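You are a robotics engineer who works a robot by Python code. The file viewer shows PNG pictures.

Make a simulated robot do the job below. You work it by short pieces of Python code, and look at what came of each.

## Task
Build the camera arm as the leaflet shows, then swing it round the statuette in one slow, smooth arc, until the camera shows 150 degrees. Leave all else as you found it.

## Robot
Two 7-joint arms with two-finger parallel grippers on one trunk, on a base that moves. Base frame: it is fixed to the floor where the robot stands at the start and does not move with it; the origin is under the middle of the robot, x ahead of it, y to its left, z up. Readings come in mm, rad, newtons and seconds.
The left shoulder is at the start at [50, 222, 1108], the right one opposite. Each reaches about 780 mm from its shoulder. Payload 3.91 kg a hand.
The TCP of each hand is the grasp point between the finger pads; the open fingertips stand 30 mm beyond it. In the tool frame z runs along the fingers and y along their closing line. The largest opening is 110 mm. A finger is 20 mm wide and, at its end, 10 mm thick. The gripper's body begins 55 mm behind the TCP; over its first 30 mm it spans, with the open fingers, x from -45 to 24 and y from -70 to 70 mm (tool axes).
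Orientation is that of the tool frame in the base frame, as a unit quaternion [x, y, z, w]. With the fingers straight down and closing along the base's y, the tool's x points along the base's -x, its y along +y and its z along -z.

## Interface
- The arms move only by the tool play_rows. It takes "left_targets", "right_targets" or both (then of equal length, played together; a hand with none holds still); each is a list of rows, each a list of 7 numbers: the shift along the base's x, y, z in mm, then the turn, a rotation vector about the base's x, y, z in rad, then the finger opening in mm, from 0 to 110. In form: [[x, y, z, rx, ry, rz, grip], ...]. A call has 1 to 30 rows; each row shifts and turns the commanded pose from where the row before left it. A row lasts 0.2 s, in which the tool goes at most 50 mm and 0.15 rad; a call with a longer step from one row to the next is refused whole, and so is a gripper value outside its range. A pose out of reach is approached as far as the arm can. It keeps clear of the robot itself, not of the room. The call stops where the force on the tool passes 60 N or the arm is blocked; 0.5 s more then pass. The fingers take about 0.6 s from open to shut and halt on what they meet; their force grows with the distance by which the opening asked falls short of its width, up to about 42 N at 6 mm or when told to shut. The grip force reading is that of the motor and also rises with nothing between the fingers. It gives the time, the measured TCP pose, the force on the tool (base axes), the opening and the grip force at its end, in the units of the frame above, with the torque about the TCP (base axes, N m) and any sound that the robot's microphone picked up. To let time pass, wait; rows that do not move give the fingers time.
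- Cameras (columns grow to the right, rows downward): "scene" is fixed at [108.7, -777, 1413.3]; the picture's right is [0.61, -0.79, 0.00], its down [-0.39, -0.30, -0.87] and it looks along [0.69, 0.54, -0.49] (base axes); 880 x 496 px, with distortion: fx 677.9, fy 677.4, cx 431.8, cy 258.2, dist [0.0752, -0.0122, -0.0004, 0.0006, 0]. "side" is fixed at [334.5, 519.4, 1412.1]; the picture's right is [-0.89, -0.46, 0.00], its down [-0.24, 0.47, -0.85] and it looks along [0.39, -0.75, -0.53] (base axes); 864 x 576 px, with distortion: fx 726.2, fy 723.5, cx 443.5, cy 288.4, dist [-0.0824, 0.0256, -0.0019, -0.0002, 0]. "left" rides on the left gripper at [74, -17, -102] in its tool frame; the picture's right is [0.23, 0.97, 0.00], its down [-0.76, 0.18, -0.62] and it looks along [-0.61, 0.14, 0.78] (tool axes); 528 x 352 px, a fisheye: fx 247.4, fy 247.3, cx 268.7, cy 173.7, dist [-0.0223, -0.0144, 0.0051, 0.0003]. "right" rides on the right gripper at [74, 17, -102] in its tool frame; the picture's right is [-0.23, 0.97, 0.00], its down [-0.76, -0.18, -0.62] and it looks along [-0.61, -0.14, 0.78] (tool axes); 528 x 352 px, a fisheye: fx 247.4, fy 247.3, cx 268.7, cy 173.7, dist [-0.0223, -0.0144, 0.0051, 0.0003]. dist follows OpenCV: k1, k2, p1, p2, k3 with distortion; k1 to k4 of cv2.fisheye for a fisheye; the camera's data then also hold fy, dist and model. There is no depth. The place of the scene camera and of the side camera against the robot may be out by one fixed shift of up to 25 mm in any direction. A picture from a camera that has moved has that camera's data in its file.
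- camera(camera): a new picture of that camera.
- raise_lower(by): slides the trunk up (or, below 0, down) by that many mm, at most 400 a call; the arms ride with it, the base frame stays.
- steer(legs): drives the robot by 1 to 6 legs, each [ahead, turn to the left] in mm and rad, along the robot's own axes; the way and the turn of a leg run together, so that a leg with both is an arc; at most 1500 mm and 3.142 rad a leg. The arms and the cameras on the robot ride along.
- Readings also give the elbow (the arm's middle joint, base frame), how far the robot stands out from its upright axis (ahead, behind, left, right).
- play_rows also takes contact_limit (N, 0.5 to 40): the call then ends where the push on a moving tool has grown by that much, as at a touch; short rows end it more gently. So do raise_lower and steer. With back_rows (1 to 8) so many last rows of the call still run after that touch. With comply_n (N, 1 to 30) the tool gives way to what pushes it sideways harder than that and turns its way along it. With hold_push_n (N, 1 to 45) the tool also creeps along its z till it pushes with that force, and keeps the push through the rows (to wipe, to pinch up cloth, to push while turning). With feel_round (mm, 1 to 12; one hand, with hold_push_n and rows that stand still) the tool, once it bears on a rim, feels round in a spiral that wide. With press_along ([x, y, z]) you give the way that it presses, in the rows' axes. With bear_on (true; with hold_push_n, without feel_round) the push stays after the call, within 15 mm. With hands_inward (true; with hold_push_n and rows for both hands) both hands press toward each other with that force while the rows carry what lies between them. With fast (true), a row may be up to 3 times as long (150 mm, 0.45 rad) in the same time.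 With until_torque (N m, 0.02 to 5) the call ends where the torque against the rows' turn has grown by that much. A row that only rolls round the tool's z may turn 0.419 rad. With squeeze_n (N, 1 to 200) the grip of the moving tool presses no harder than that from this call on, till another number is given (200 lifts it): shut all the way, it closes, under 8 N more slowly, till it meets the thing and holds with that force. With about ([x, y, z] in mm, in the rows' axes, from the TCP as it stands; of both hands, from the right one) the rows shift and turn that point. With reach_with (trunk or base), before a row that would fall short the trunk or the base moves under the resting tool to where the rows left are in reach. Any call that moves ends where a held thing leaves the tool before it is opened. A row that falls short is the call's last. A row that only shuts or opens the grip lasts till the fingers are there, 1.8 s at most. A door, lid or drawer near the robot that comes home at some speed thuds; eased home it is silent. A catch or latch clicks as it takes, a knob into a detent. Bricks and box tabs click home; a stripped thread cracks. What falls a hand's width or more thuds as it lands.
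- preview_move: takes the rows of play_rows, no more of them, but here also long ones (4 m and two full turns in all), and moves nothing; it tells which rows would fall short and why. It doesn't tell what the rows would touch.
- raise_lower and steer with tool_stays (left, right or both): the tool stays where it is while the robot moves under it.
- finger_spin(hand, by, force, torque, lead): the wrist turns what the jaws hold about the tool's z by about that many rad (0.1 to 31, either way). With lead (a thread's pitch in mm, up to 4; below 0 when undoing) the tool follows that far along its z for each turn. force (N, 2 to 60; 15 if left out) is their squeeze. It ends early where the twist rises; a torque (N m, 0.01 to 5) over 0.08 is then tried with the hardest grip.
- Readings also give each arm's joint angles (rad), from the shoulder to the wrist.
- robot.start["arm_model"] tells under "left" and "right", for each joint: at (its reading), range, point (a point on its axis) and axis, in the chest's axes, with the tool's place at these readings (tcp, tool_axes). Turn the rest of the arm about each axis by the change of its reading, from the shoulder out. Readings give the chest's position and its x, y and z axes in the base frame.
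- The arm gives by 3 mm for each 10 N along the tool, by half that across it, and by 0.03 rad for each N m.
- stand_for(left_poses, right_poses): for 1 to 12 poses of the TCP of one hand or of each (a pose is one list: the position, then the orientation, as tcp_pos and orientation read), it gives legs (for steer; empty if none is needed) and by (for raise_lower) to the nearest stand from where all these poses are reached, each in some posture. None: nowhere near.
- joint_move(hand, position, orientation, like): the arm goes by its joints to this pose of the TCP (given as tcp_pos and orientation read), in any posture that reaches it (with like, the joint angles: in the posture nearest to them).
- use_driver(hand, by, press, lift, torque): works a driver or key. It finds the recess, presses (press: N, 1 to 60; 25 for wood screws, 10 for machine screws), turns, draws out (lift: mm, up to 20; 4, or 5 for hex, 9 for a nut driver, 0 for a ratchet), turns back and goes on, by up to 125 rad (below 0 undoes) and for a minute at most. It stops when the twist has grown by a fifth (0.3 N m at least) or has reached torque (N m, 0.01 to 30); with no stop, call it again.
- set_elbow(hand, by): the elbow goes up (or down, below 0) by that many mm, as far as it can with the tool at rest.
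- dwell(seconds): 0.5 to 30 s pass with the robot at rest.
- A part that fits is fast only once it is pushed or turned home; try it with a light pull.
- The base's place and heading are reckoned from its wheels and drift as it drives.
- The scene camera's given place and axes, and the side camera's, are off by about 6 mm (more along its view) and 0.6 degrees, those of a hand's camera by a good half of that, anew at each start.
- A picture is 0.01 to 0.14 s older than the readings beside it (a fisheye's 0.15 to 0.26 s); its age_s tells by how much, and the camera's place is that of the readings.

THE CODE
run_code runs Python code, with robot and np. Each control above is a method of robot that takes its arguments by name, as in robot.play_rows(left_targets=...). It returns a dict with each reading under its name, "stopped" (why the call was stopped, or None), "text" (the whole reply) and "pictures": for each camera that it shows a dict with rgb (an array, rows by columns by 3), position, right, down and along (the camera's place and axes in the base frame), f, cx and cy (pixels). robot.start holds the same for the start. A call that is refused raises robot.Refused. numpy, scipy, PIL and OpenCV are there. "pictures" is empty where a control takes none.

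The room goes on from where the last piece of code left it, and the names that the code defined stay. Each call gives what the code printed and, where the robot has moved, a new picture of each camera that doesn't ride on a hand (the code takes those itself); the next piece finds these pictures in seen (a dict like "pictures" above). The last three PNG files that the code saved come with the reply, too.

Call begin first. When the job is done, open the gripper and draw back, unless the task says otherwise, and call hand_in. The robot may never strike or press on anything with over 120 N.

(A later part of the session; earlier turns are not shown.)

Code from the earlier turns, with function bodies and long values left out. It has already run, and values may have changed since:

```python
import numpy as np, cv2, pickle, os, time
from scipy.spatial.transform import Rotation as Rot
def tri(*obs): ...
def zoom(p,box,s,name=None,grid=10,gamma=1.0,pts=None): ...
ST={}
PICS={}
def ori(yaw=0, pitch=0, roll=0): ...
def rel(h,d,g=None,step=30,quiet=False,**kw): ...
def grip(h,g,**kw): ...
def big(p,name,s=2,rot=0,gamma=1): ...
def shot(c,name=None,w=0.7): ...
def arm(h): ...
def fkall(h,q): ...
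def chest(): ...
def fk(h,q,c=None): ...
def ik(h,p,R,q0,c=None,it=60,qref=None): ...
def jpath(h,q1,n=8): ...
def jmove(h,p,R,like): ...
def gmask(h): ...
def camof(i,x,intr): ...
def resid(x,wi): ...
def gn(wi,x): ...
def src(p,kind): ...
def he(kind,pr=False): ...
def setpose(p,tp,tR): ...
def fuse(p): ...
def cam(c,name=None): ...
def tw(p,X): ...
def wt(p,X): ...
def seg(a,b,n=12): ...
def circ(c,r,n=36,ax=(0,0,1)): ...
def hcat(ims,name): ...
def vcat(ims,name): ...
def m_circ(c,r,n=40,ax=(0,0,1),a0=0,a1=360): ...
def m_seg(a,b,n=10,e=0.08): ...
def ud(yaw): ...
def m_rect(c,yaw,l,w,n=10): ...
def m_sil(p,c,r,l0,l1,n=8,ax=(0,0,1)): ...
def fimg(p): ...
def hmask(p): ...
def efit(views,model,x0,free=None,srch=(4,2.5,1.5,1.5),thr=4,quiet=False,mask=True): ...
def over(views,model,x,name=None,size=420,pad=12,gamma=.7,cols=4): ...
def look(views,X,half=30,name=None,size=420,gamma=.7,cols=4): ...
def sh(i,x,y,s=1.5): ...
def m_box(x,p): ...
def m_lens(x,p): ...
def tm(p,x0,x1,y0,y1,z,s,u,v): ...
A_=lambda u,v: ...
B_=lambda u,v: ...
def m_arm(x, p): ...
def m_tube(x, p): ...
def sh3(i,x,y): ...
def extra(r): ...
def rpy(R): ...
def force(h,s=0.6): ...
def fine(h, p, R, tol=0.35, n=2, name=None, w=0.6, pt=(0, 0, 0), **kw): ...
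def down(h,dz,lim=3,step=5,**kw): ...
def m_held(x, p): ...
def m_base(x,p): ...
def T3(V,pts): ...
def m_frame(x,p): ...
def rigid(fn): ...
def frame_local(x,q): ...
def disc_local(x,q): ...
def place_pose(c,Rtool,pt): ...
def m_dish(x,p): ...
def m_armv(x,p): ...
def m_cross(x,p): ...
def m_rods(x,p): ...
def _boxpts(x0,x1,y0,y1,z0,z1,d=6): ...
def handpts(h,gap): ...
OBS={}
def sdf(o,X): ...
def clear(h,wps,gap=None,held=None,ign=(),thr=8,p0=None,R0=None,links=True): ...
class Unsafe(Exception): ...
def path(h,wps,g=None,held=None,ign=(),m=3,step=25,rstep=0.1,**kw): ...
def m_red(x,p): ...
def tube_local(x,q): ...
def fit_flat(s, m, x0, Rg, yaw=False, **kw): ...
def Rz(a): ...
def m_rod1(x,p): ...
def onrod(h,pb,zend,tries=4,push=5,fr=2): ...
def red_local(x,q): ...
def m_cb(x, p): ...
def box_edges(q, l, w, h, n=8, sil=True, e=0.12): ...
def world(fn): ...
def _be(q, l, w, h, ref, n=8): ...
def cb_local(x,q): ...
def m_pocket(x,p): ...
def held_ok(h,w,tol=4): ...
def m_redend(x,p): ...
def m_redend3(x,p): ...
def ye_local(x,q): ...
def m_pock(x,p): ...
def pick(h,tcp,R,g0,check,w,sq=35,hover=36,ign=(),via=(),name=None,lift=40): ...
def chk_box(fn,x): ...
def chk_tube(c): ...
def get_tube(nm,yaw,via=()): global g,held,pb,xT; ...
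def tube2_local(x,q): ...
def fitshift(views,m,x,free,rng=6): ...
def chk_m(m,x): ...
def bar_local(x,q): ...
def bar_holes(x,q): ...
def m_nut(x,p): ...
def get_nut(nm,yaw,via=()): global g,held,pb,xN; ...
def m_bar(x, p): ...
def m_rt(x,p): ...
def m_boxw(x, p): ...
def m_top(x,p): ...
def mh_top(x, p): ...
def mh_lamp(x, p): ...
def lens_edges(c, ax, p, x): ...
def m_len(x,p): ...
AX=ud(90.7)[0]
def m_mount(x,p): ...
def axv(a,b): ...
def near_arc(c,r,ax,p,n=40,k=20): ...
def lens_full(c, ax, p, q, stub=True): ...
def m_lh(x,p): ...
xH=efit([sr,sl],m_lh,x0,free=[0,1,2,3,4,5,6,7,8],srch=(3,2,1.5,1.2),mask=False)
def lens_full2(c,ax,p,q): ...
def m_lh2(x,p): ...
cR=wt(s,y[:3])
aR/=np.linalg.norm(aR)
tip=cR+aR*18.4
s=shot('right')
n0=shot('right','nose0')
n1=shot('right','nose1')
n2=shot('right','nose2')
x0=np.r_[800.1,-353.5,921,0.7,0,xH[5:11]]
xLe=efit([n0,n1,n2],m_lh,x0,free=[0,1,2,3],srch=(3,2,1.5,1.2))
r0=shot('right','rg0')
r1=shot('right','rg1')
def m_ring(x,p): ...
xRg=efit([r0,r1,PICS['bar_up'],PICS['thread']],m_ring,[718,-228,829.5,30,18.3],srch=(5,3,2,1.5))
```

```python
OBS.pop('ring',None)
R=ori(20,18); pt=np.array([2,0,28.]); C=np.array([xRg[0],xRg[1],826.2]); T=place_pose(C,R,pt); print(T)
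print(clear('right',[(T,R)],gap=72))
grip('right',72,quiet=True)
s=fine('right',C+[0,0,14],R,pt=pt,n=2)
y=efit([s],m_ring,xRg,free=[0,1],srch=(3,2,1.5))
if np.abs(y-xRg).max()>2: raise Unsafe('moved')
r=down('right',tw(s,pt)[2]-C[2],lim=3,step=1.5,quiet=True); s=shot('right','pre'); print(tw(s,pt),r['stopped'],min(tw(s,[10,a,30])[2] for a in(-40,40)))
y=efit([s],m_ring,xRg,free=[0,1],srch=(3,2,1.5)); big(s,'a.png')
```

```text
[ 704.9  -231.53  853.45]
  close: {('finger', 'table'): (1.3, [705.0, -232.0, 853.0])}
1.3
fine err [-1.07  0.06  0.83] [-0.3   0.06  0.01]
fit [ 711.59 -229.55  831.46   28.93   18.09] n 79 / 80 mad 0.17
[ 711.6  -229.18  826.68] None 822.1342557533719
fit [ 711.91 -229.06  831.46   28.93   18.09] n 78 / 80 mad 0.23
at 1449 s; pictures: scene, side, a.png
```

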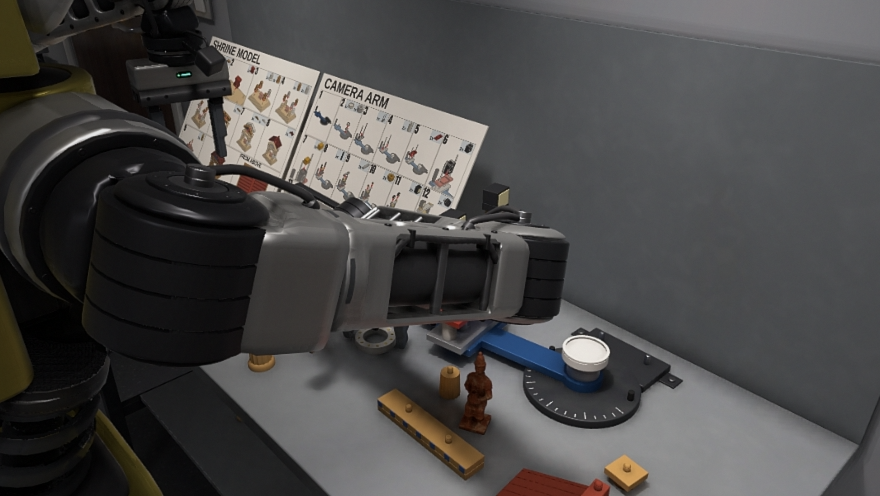

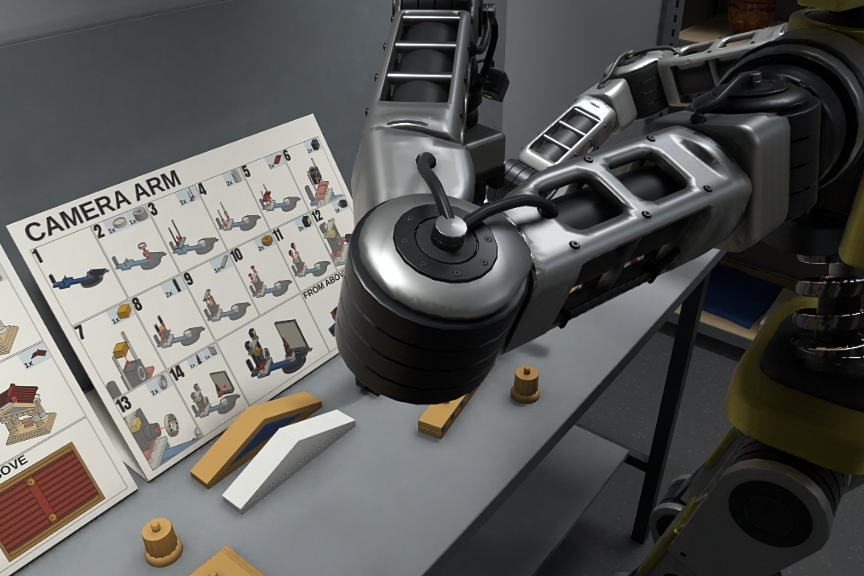

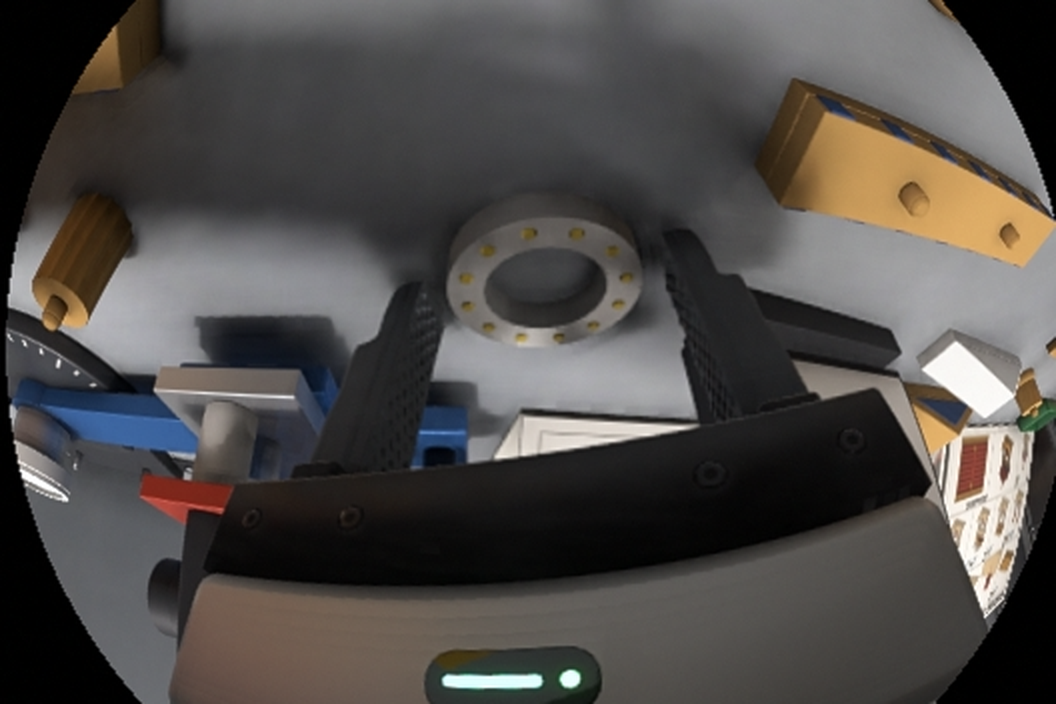

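```python
down('right',0.7,lim=3,step=0.7,quiet=True)
grip('right',0,squeeze_n=35); held_ok('right',58)
g=shot('right','g_ring'); rel('right',[0,0,30],step=5,quiet=True); held_ok('right',58)
s=shot('right','h_ring')
cG=wt(g,[711.6,-229.2,831]); nG=g['R'].inv().apply([0,0,-1.]); print(cG,nG)
def tilt_ax(a,b): return Rot.from_euler('yx',[a,b],degrees=True).apply([0,0,1.])
def mh_ring(x,p):
    n=p['R'].apply(tilt_ax(x[3],x[4])); c=tw(p,x[:3])
    return np.r_[m_circ(c,x[5],48,ax=n),m_circ(c,x[6],32,ax=n),near_arc(c+n*x[7],x[5],n,p,k=14)]
x0=np.r_[cG,np.degrees(np.arctan2(nG[0],nG[2])),0,28.95,18.1,10]
xg=efit([s],mh_ring,x0,free=[0,1,2,3,7],srch=(3,2,1.5)); over([s],mh_ring,xg,'a.png',size=700,gamma=.7)
```

```text
right p [ 704.6 -231.2  853.6] rpy [  0.32 -18.17  19.9 ] F [0.6, -0.3, -0.5] T [-0.01, -0.02, 0.01] gap 56.9 gf 32.6 t 1450.6 
[ 0.28  0.35 23.19] [ 0.31 -0.    0.95]
fit [ 0.11  0.07 22.23 18.19  0.   28.95 18.1  10.94] n 75 / 94 mad 0.20
at 1454 s; pictures: scene, side, a.png
```

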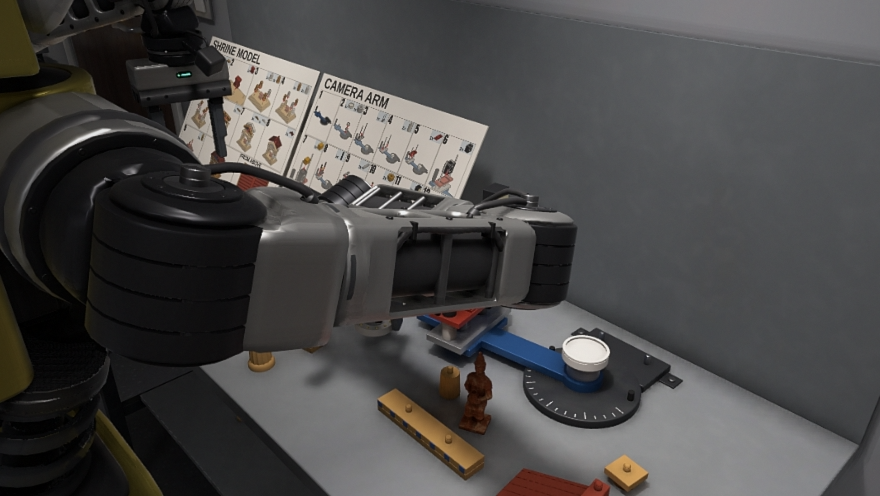

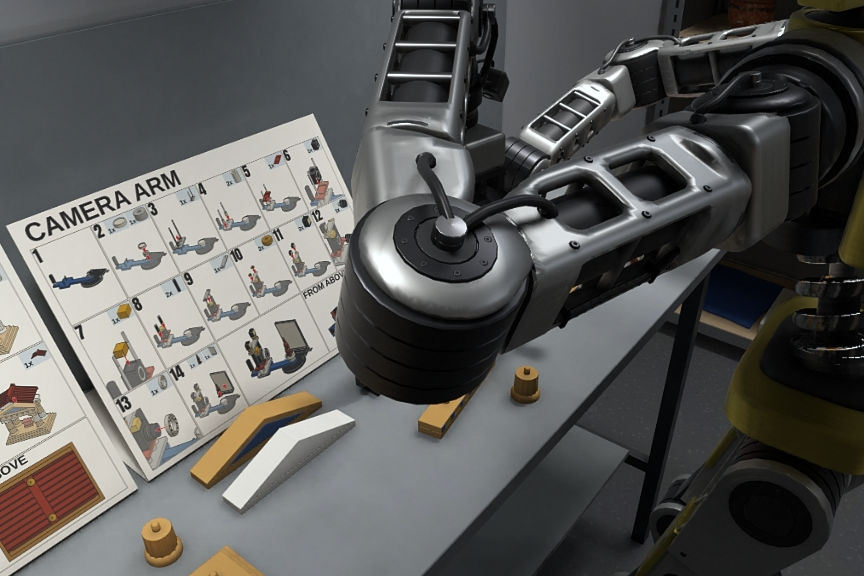

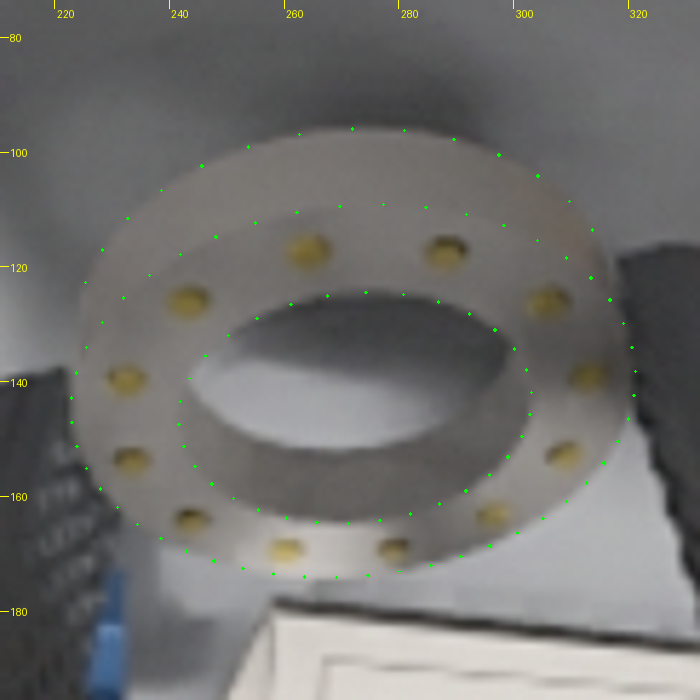

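```python
nG=tilt_ax(18.2,0); cG=np.array([0.15,0.05,22.5]); bk=cG+nG*10.8
held=np.array([[*p_,6] for p_ in circ(cG+nG*5.5,24,14,ax=nG)])
RI=ori(90.6,71.8,180); NOSE=np.array([800.4,-385.5,921.6]); AX=ud(90.6)[0]
path('right',[(np.array([675,-250,960.]),ori(12,12)),(np.array([640,-310,1030.]),ori(-5,0)),(np.array([660,-410,1060.]),ori(-50,0)),(np.array([740,-490,1050.]),ori(90,25,180)),(np.array([795,-475,990.]),ori(90.6,60,180)),(place_pose(NOSE-AX*30+[0,0,12],RI,bk),RI),(place_pose(NOSE-AX*22,RI,bk),RI)],held=held,step=20,rstep=0.08)
held_ok('right',58)
s=fine('right',NOSE-AX*18,RI,pt=bk,n=2,name='ring_pre'); arm('right'); print(tw(s,bk))
xg2=efit([s],mh_ring,xg,free=[0,1,2,3],srch=(3,2,1.5)); big(s,'a.png')
```

```text
right at [ 801.  -439.2  928.5] [  0.6   71.99 -88.77] elbow [523.7, -604.0, 1061.4] chest z 1209.7
fine err [-0.66 -0.35  0.23] [ 0.2  -0.25  0.35]
right q [0.969, 0.407, -0.969, 0.696, -0.909, 1.485, -1.77] elbow [523.4, -608.4, 1060.6] chest [293.3, -239.0, 1209.7] base [295.0, -241.6, -0.166]
[ 801.42 -403.17  921.25]
fit [ 0.61  0.34 21.27 19.01  0.   28.95 18.1  10.94] n 76 / 94 mad 0.24
at 1466 s; pictures: scene, side, a.png
```

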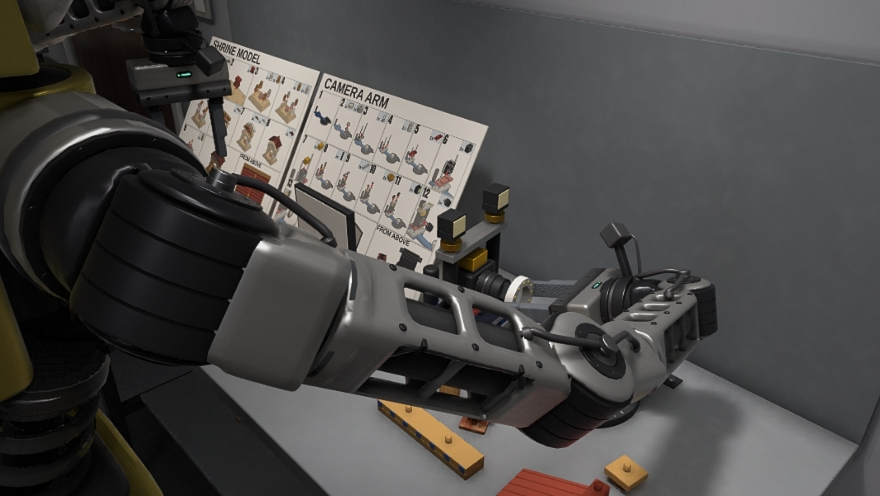

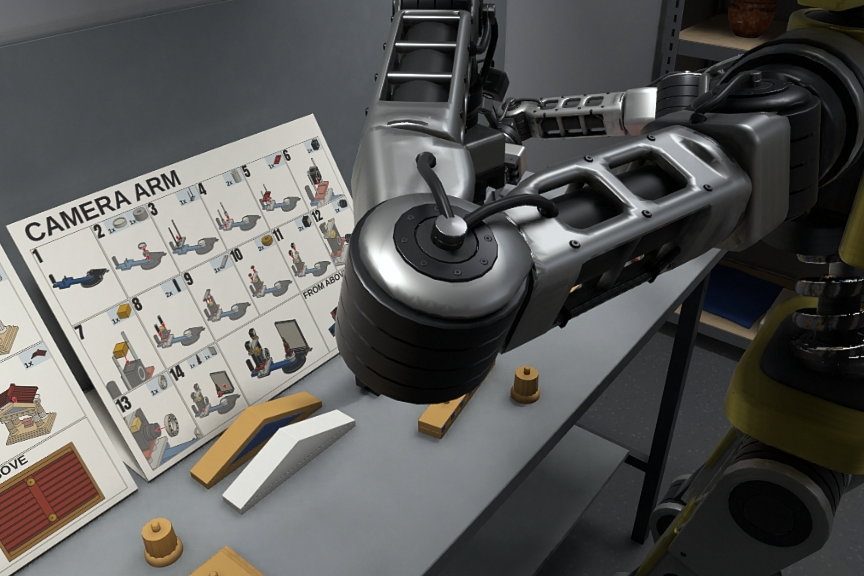

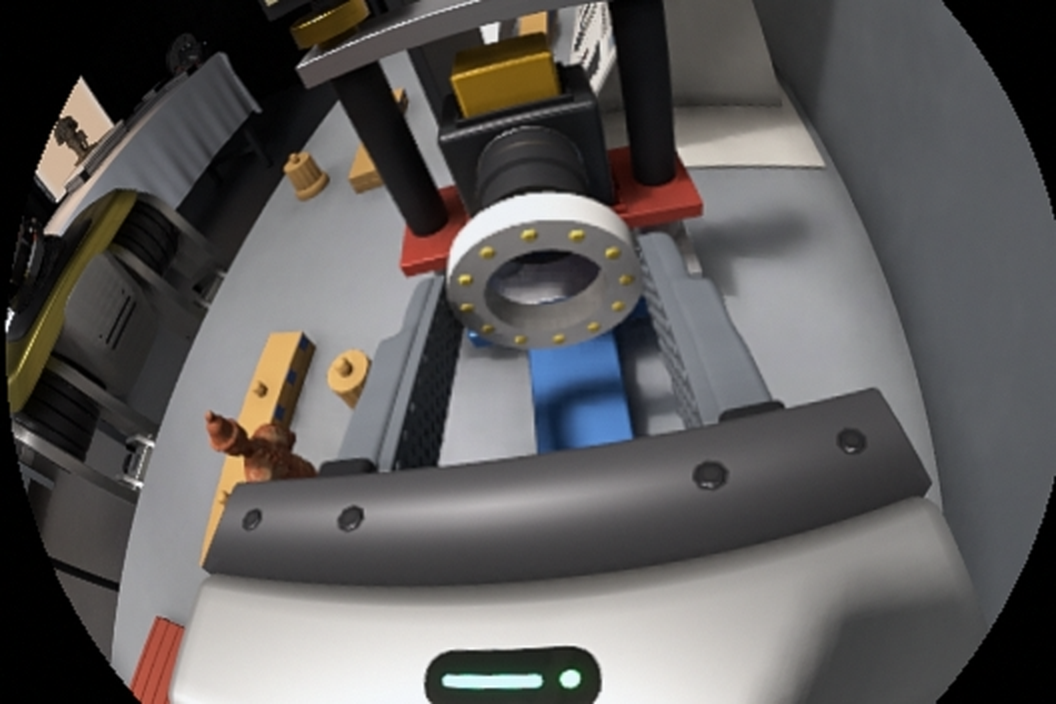

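```python
NOSE=np.array([800.3,-385.5,921.4])
rel('right',NOSE-AX*4-tw(s,bk),step=2,contact_limit=3,quiet=True); s=shot('right'); print(tw(s,bk))
e=NOSE-tw(s,bk); e-=AX*(e@AX); print(e)
r=rel('right',AX*3+e*0.7,step=1,contact_limit=3,quiet=True); s=shot('right'); print(tw(s,bk))
r=rel('right',AX*16,step=0.8,contact_limit=3); s=shot('right'); print(tw(s,bk),ST['right_wrist_force'],ST['right_torque']); big(s,'a.png')
```

```text
[ 800.1  -389.46  920.97]
[0.24 0.   0.43]
[ 799.38 -385.67  921.21]
   >> heard: snap
   >> stopped in row 18 (right hand): the force on the tool changed by as much as was asked; the commanded pose now lies on the row's line, as far along as the tool got
right p [ 801.  -405.   928.1] rpy [ -0.68  71.65 -90.39] F [0.6, -1.5, 1.0] T [0.06, 0.04, 0.01] gap 56.9 gf 32.4 t 1474.3 STOP stopped in row 18 (right hand): the force on the tool changed by as much as was asked; the commanded pose now lies on the row's line, as far along as the tool got
[ 800.47 -373.77  921.81] [1.2, -1.2, 1.3] [0.08, 0.0, -0.04]
at 1475 s; pictures: scene, side, a.png
```

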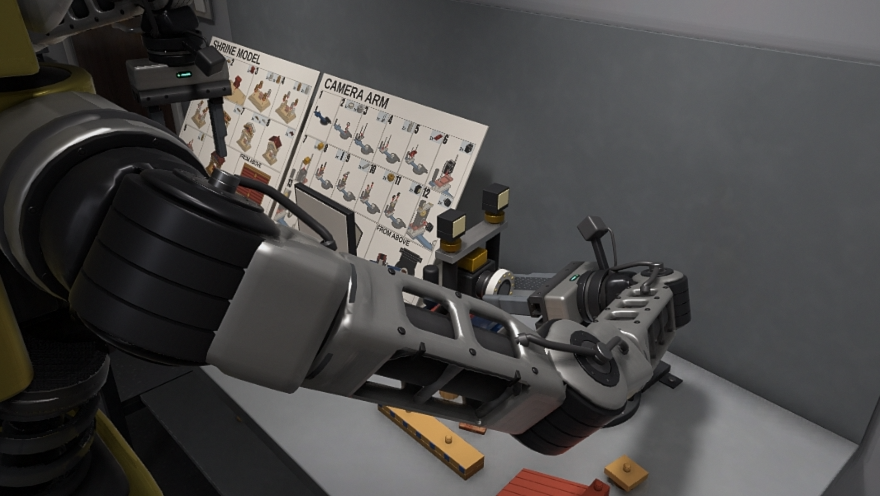

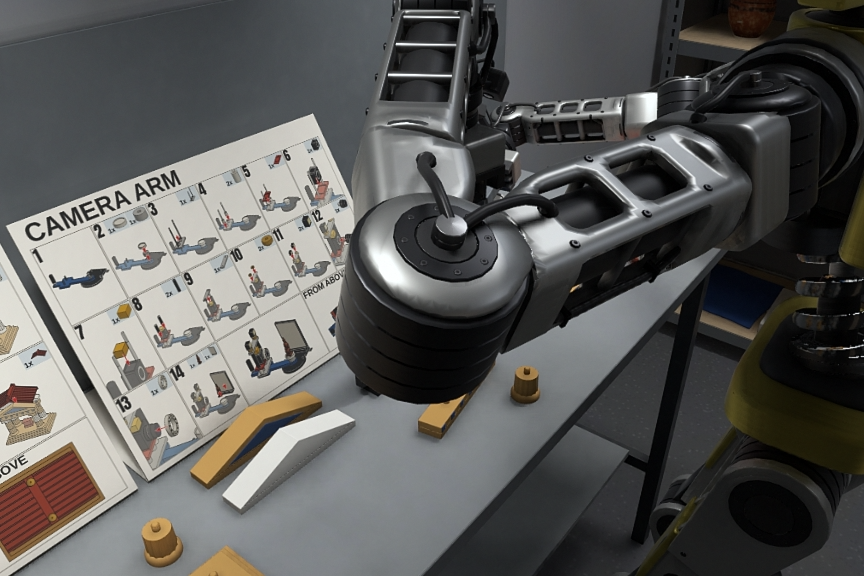

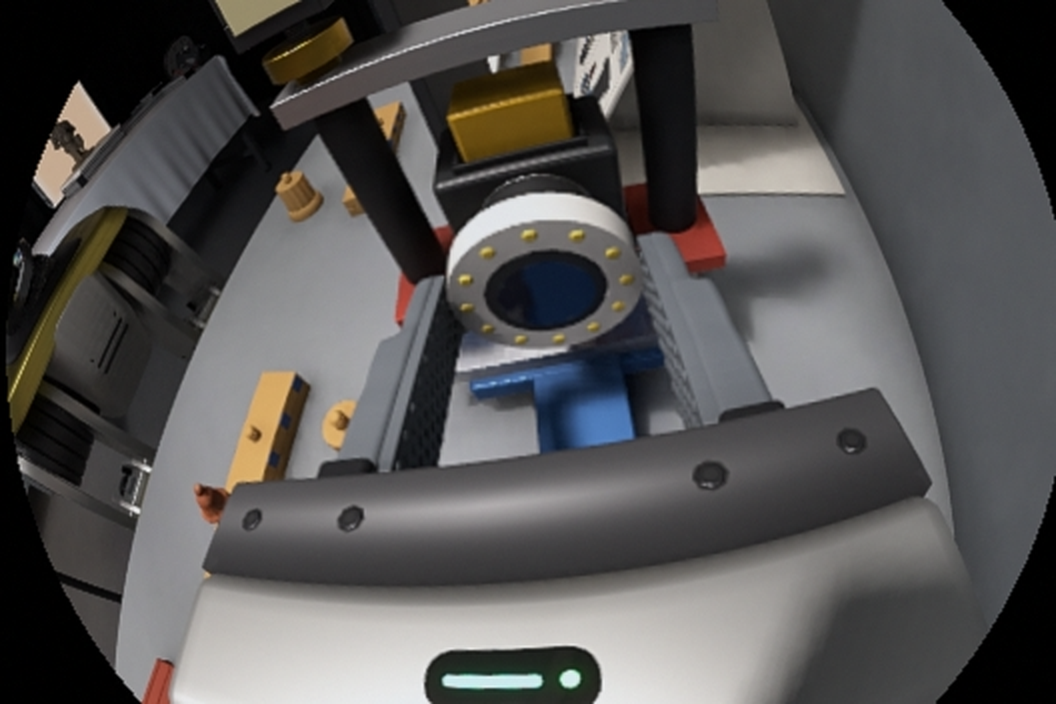

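```python
grip('right',76,squeeze_n=200)
rel('right',-AX*30+[0,0,6],step=6,contact_limit=4)
OBS['ringm']=('box',800.4,-379.5,0.6,58,12,951,892)
path('right',[(np.array([798,-460,990.]),ori(90.6,60,180))],g=76)
s=shot('right','ring_done'); big(s,'a.png')
path('right',[(np.array([800,-510,1010.]),ori(90,15,180)),(np.array([840,-520,990.]),ori(-45,0)),(np.array([870,-525,935.]),ori(-9,20))],g=60)
p0=shot('right','pins0'); big(p0,'b.png'); arm('right')
```

```text
right p [ 799.7 -405.   928.7] rpy [ -0.9   71.81 -90.55] F [-0.4, 0.4, 0.0] T [0.01, 0.01, 0.02] gap 75.6 gf 0.0 t 1475.5 
right p [ 800.1 -436.1  934.3] rpy [ -0.9   71.81 -90.55] F [-0.4, 0.0, -0.1] T [0.03, 0.01, 0.01] gap 75.6 gf 0.0 t 1477.1 
right at [ 798.2 -459.1  990.2] [ -0.11  59.91 -89.22] elbow [513.4, -645.2, 1098.7] chest z 1209.7
right at [ 868.4 -525.5  935.8] [  0.29 -19.96  -8.9 ] elbow [545.3, -635.3, 1154.7] chest z 1209.7
right q [1.363, 0.51, -1.541, 1.169, -1.936, 1.162, -2.421] elbow [545.3, -635.3, 1154.7] chest [293.3, -239.0, 1209.7] base [295.0, -241.6, -0.166]
at 1485 s; pictures: scene, side, a.png, b.png
```

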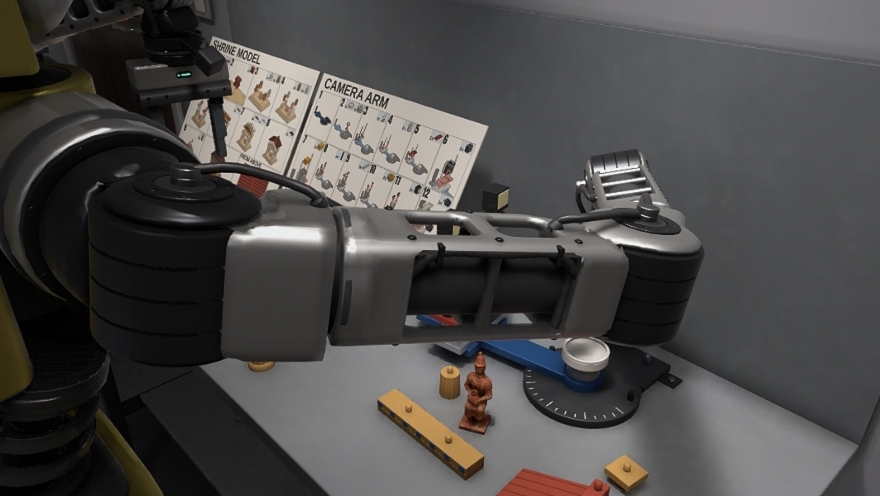

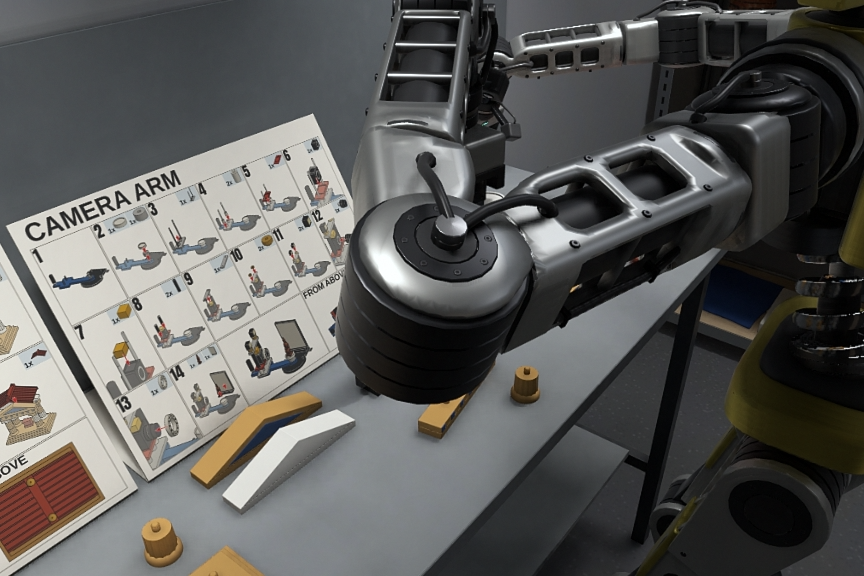

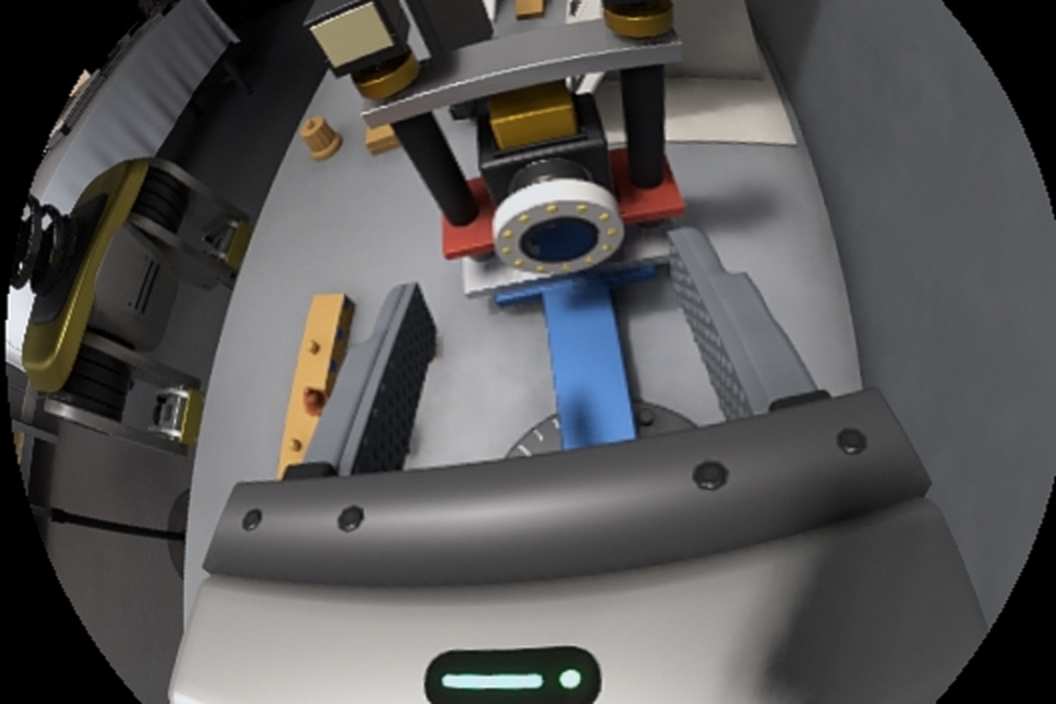

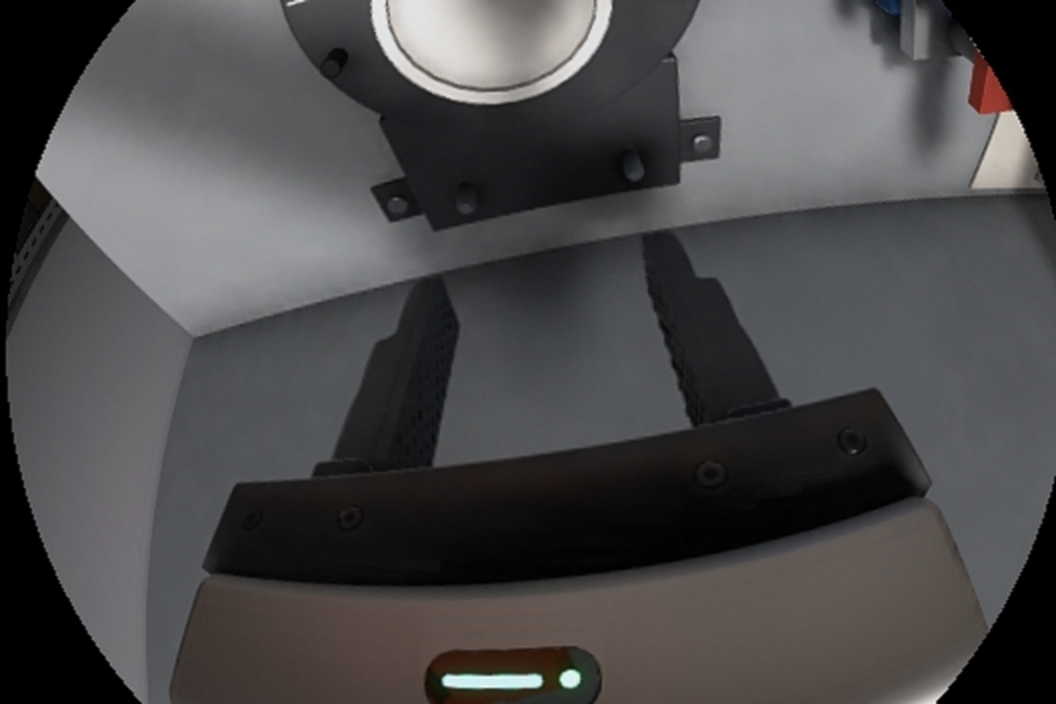

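```python
def leanR(yaw,lean,dirn=-9.4): # fingers lean forward (toward dirn) by lean, hand yaw free
    return Rot.from_rotvec(-np.radians(lean)*ud(dirn)[1])*ori(yaw,0)
path('right',[(np.array([885,-530,925.]),leanR(-80,20))],g=70)
p1=shot('right','pins1')
path('right',[(np.array([865,-525,935.]),leanR(-150,24)),(np.array([865,-520,930.]),leanR(-189,26))],g=70)
p2=shot('right','pins2')
path('right',[(np.array([885,-515,925.]),leanR(-265,22))],g=70)
p3=shot('right','pins3'); arm('right')
V=[p0,p1,p2,p3]
vcat([look(V,[900,-490,838],22,size=380,gamma=.5),look(V,[887,-565,838],22,size=380,gamma=.5)],'a.png'); big(p2,'b.png',gamma=.7)
```

```text
right at [ 887.7 -530.   925. ] [ 18.54  -6.48 -81.1 ] elbow [553.9, -614.5, 1138.4] chest z 1209.7
right at [ 866.3 -521.5  929.8] [  0.3   25.89 170.53] elbow [525.7, -634.1, 1095.7] chest z 1209.7
right at [ 883.5 -513.5  924.7] [-21.53   5.4   94.09] elbow [541.0, -591.7, 1078.0] chest z 1209.7
right q [1.037, 0.353, -0.922, 1.107, -2.419, 1.367, 1.866] elbow [540.3, -590.2, 1077.3] chest [293.3, -239.0, 1209.7] base [295.0, -241.6, -0.166]
at 1498 s; pictures: scene, side, a.png, b.png
```

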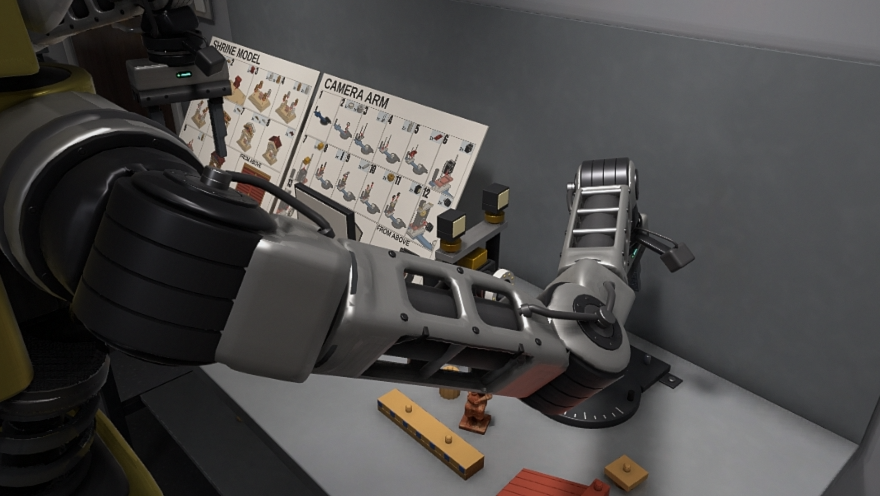

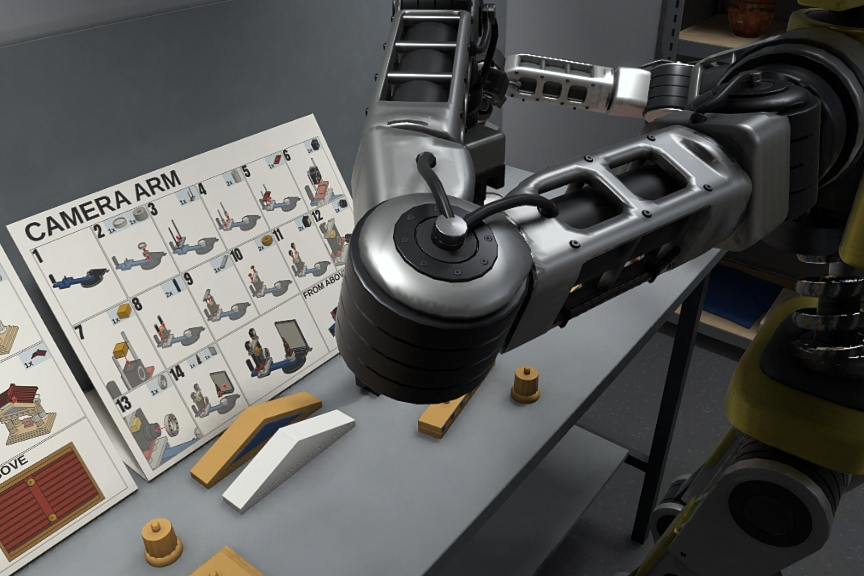

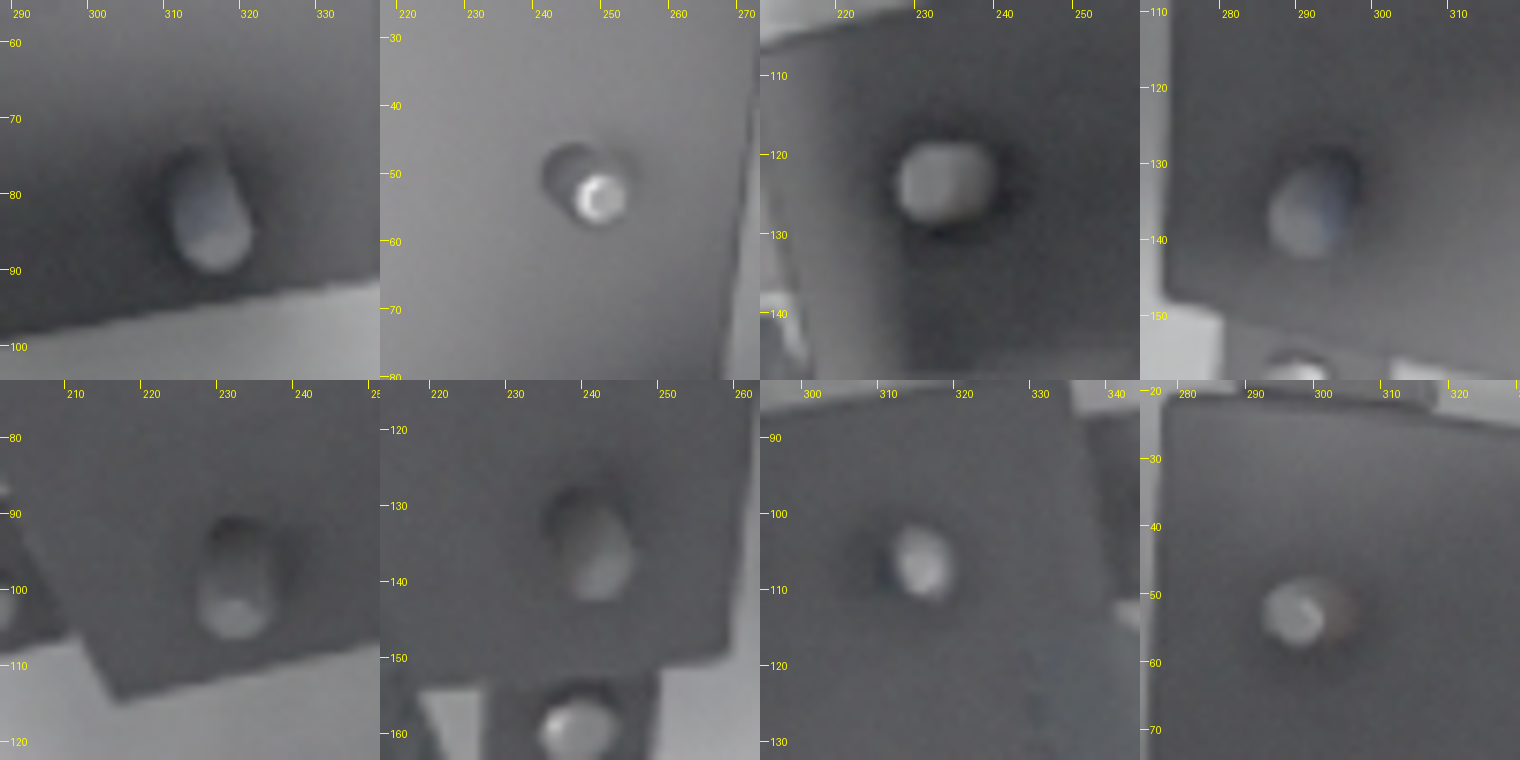

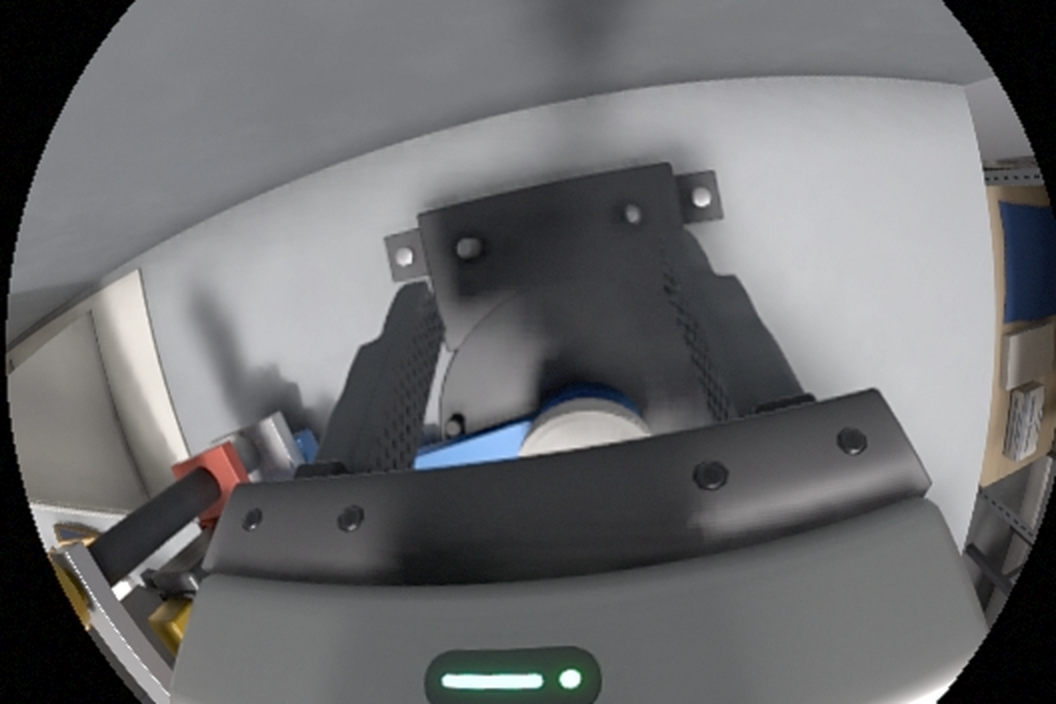

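```python
A,ea=tri((p0,[317.1,87.3]),(p1,[250.0,53.8]),(p2,[231.8,123.6]),(p3,[290.2,138.8])); B,eb=tri((p0,[232.6,103.6]),(p1,[241.7,139.6]),(p2,[316.2,106.9]),(p3,[297.6,53.3]))
print(A,ea,B,eb,np.linalg.norm(A-B),np.degrees(np.arctan2(*(A-B)[[1,0]])),(A+B)/2-[801.3,-509.8,0])
def m_plate(x,p): # back-edge centre x,y,z,yaw,width
    u,v=ud(x[3]); c=np.array(x[:3]); return np.concatenate([m_seg(c-v*x[4]/2,c+v*x[4]/2,16),m_seg(c+v*x[4]/2,c+v*x[4]/2-u*50,8),m_seg(c-v*x[4]/2,c-v*x[4]/2-u*50,8)])
xP=efit(V,m_plate,[911.5,-529,832,-9.5,120],srch=(5,3,2,1.5)); over(V,m_plate,xP,'a.png',gamma=.6)
ims=[zoom(PICS['lf5'],[70,10,400,130],4.5,grid=0).rotate(180),zoom(PICS['lf4'],[170,10,440,125],5.5,grid=0).rotate(180),zoom(PICS['lf6'],[60,20,330,160],5.5,grid=0).rotate(180)]
vcat(ims,'b.png')
```

```text
[ 901.39 -489.54  845.98] [0.3, 0.3, 0.2, 0.1] [ 889.05 -560.89  845.69] [0.5, 0.7, 0.3, 0.3] 72.40828155243126 80.19216066469583 [ 93.92 -15.41 845.84]
fit [ 916.86 -528.76  830.85   -9.54  119.96] n 118 / 128 mad 0.28
at 1498 s; pictures: a.png, b.png
```

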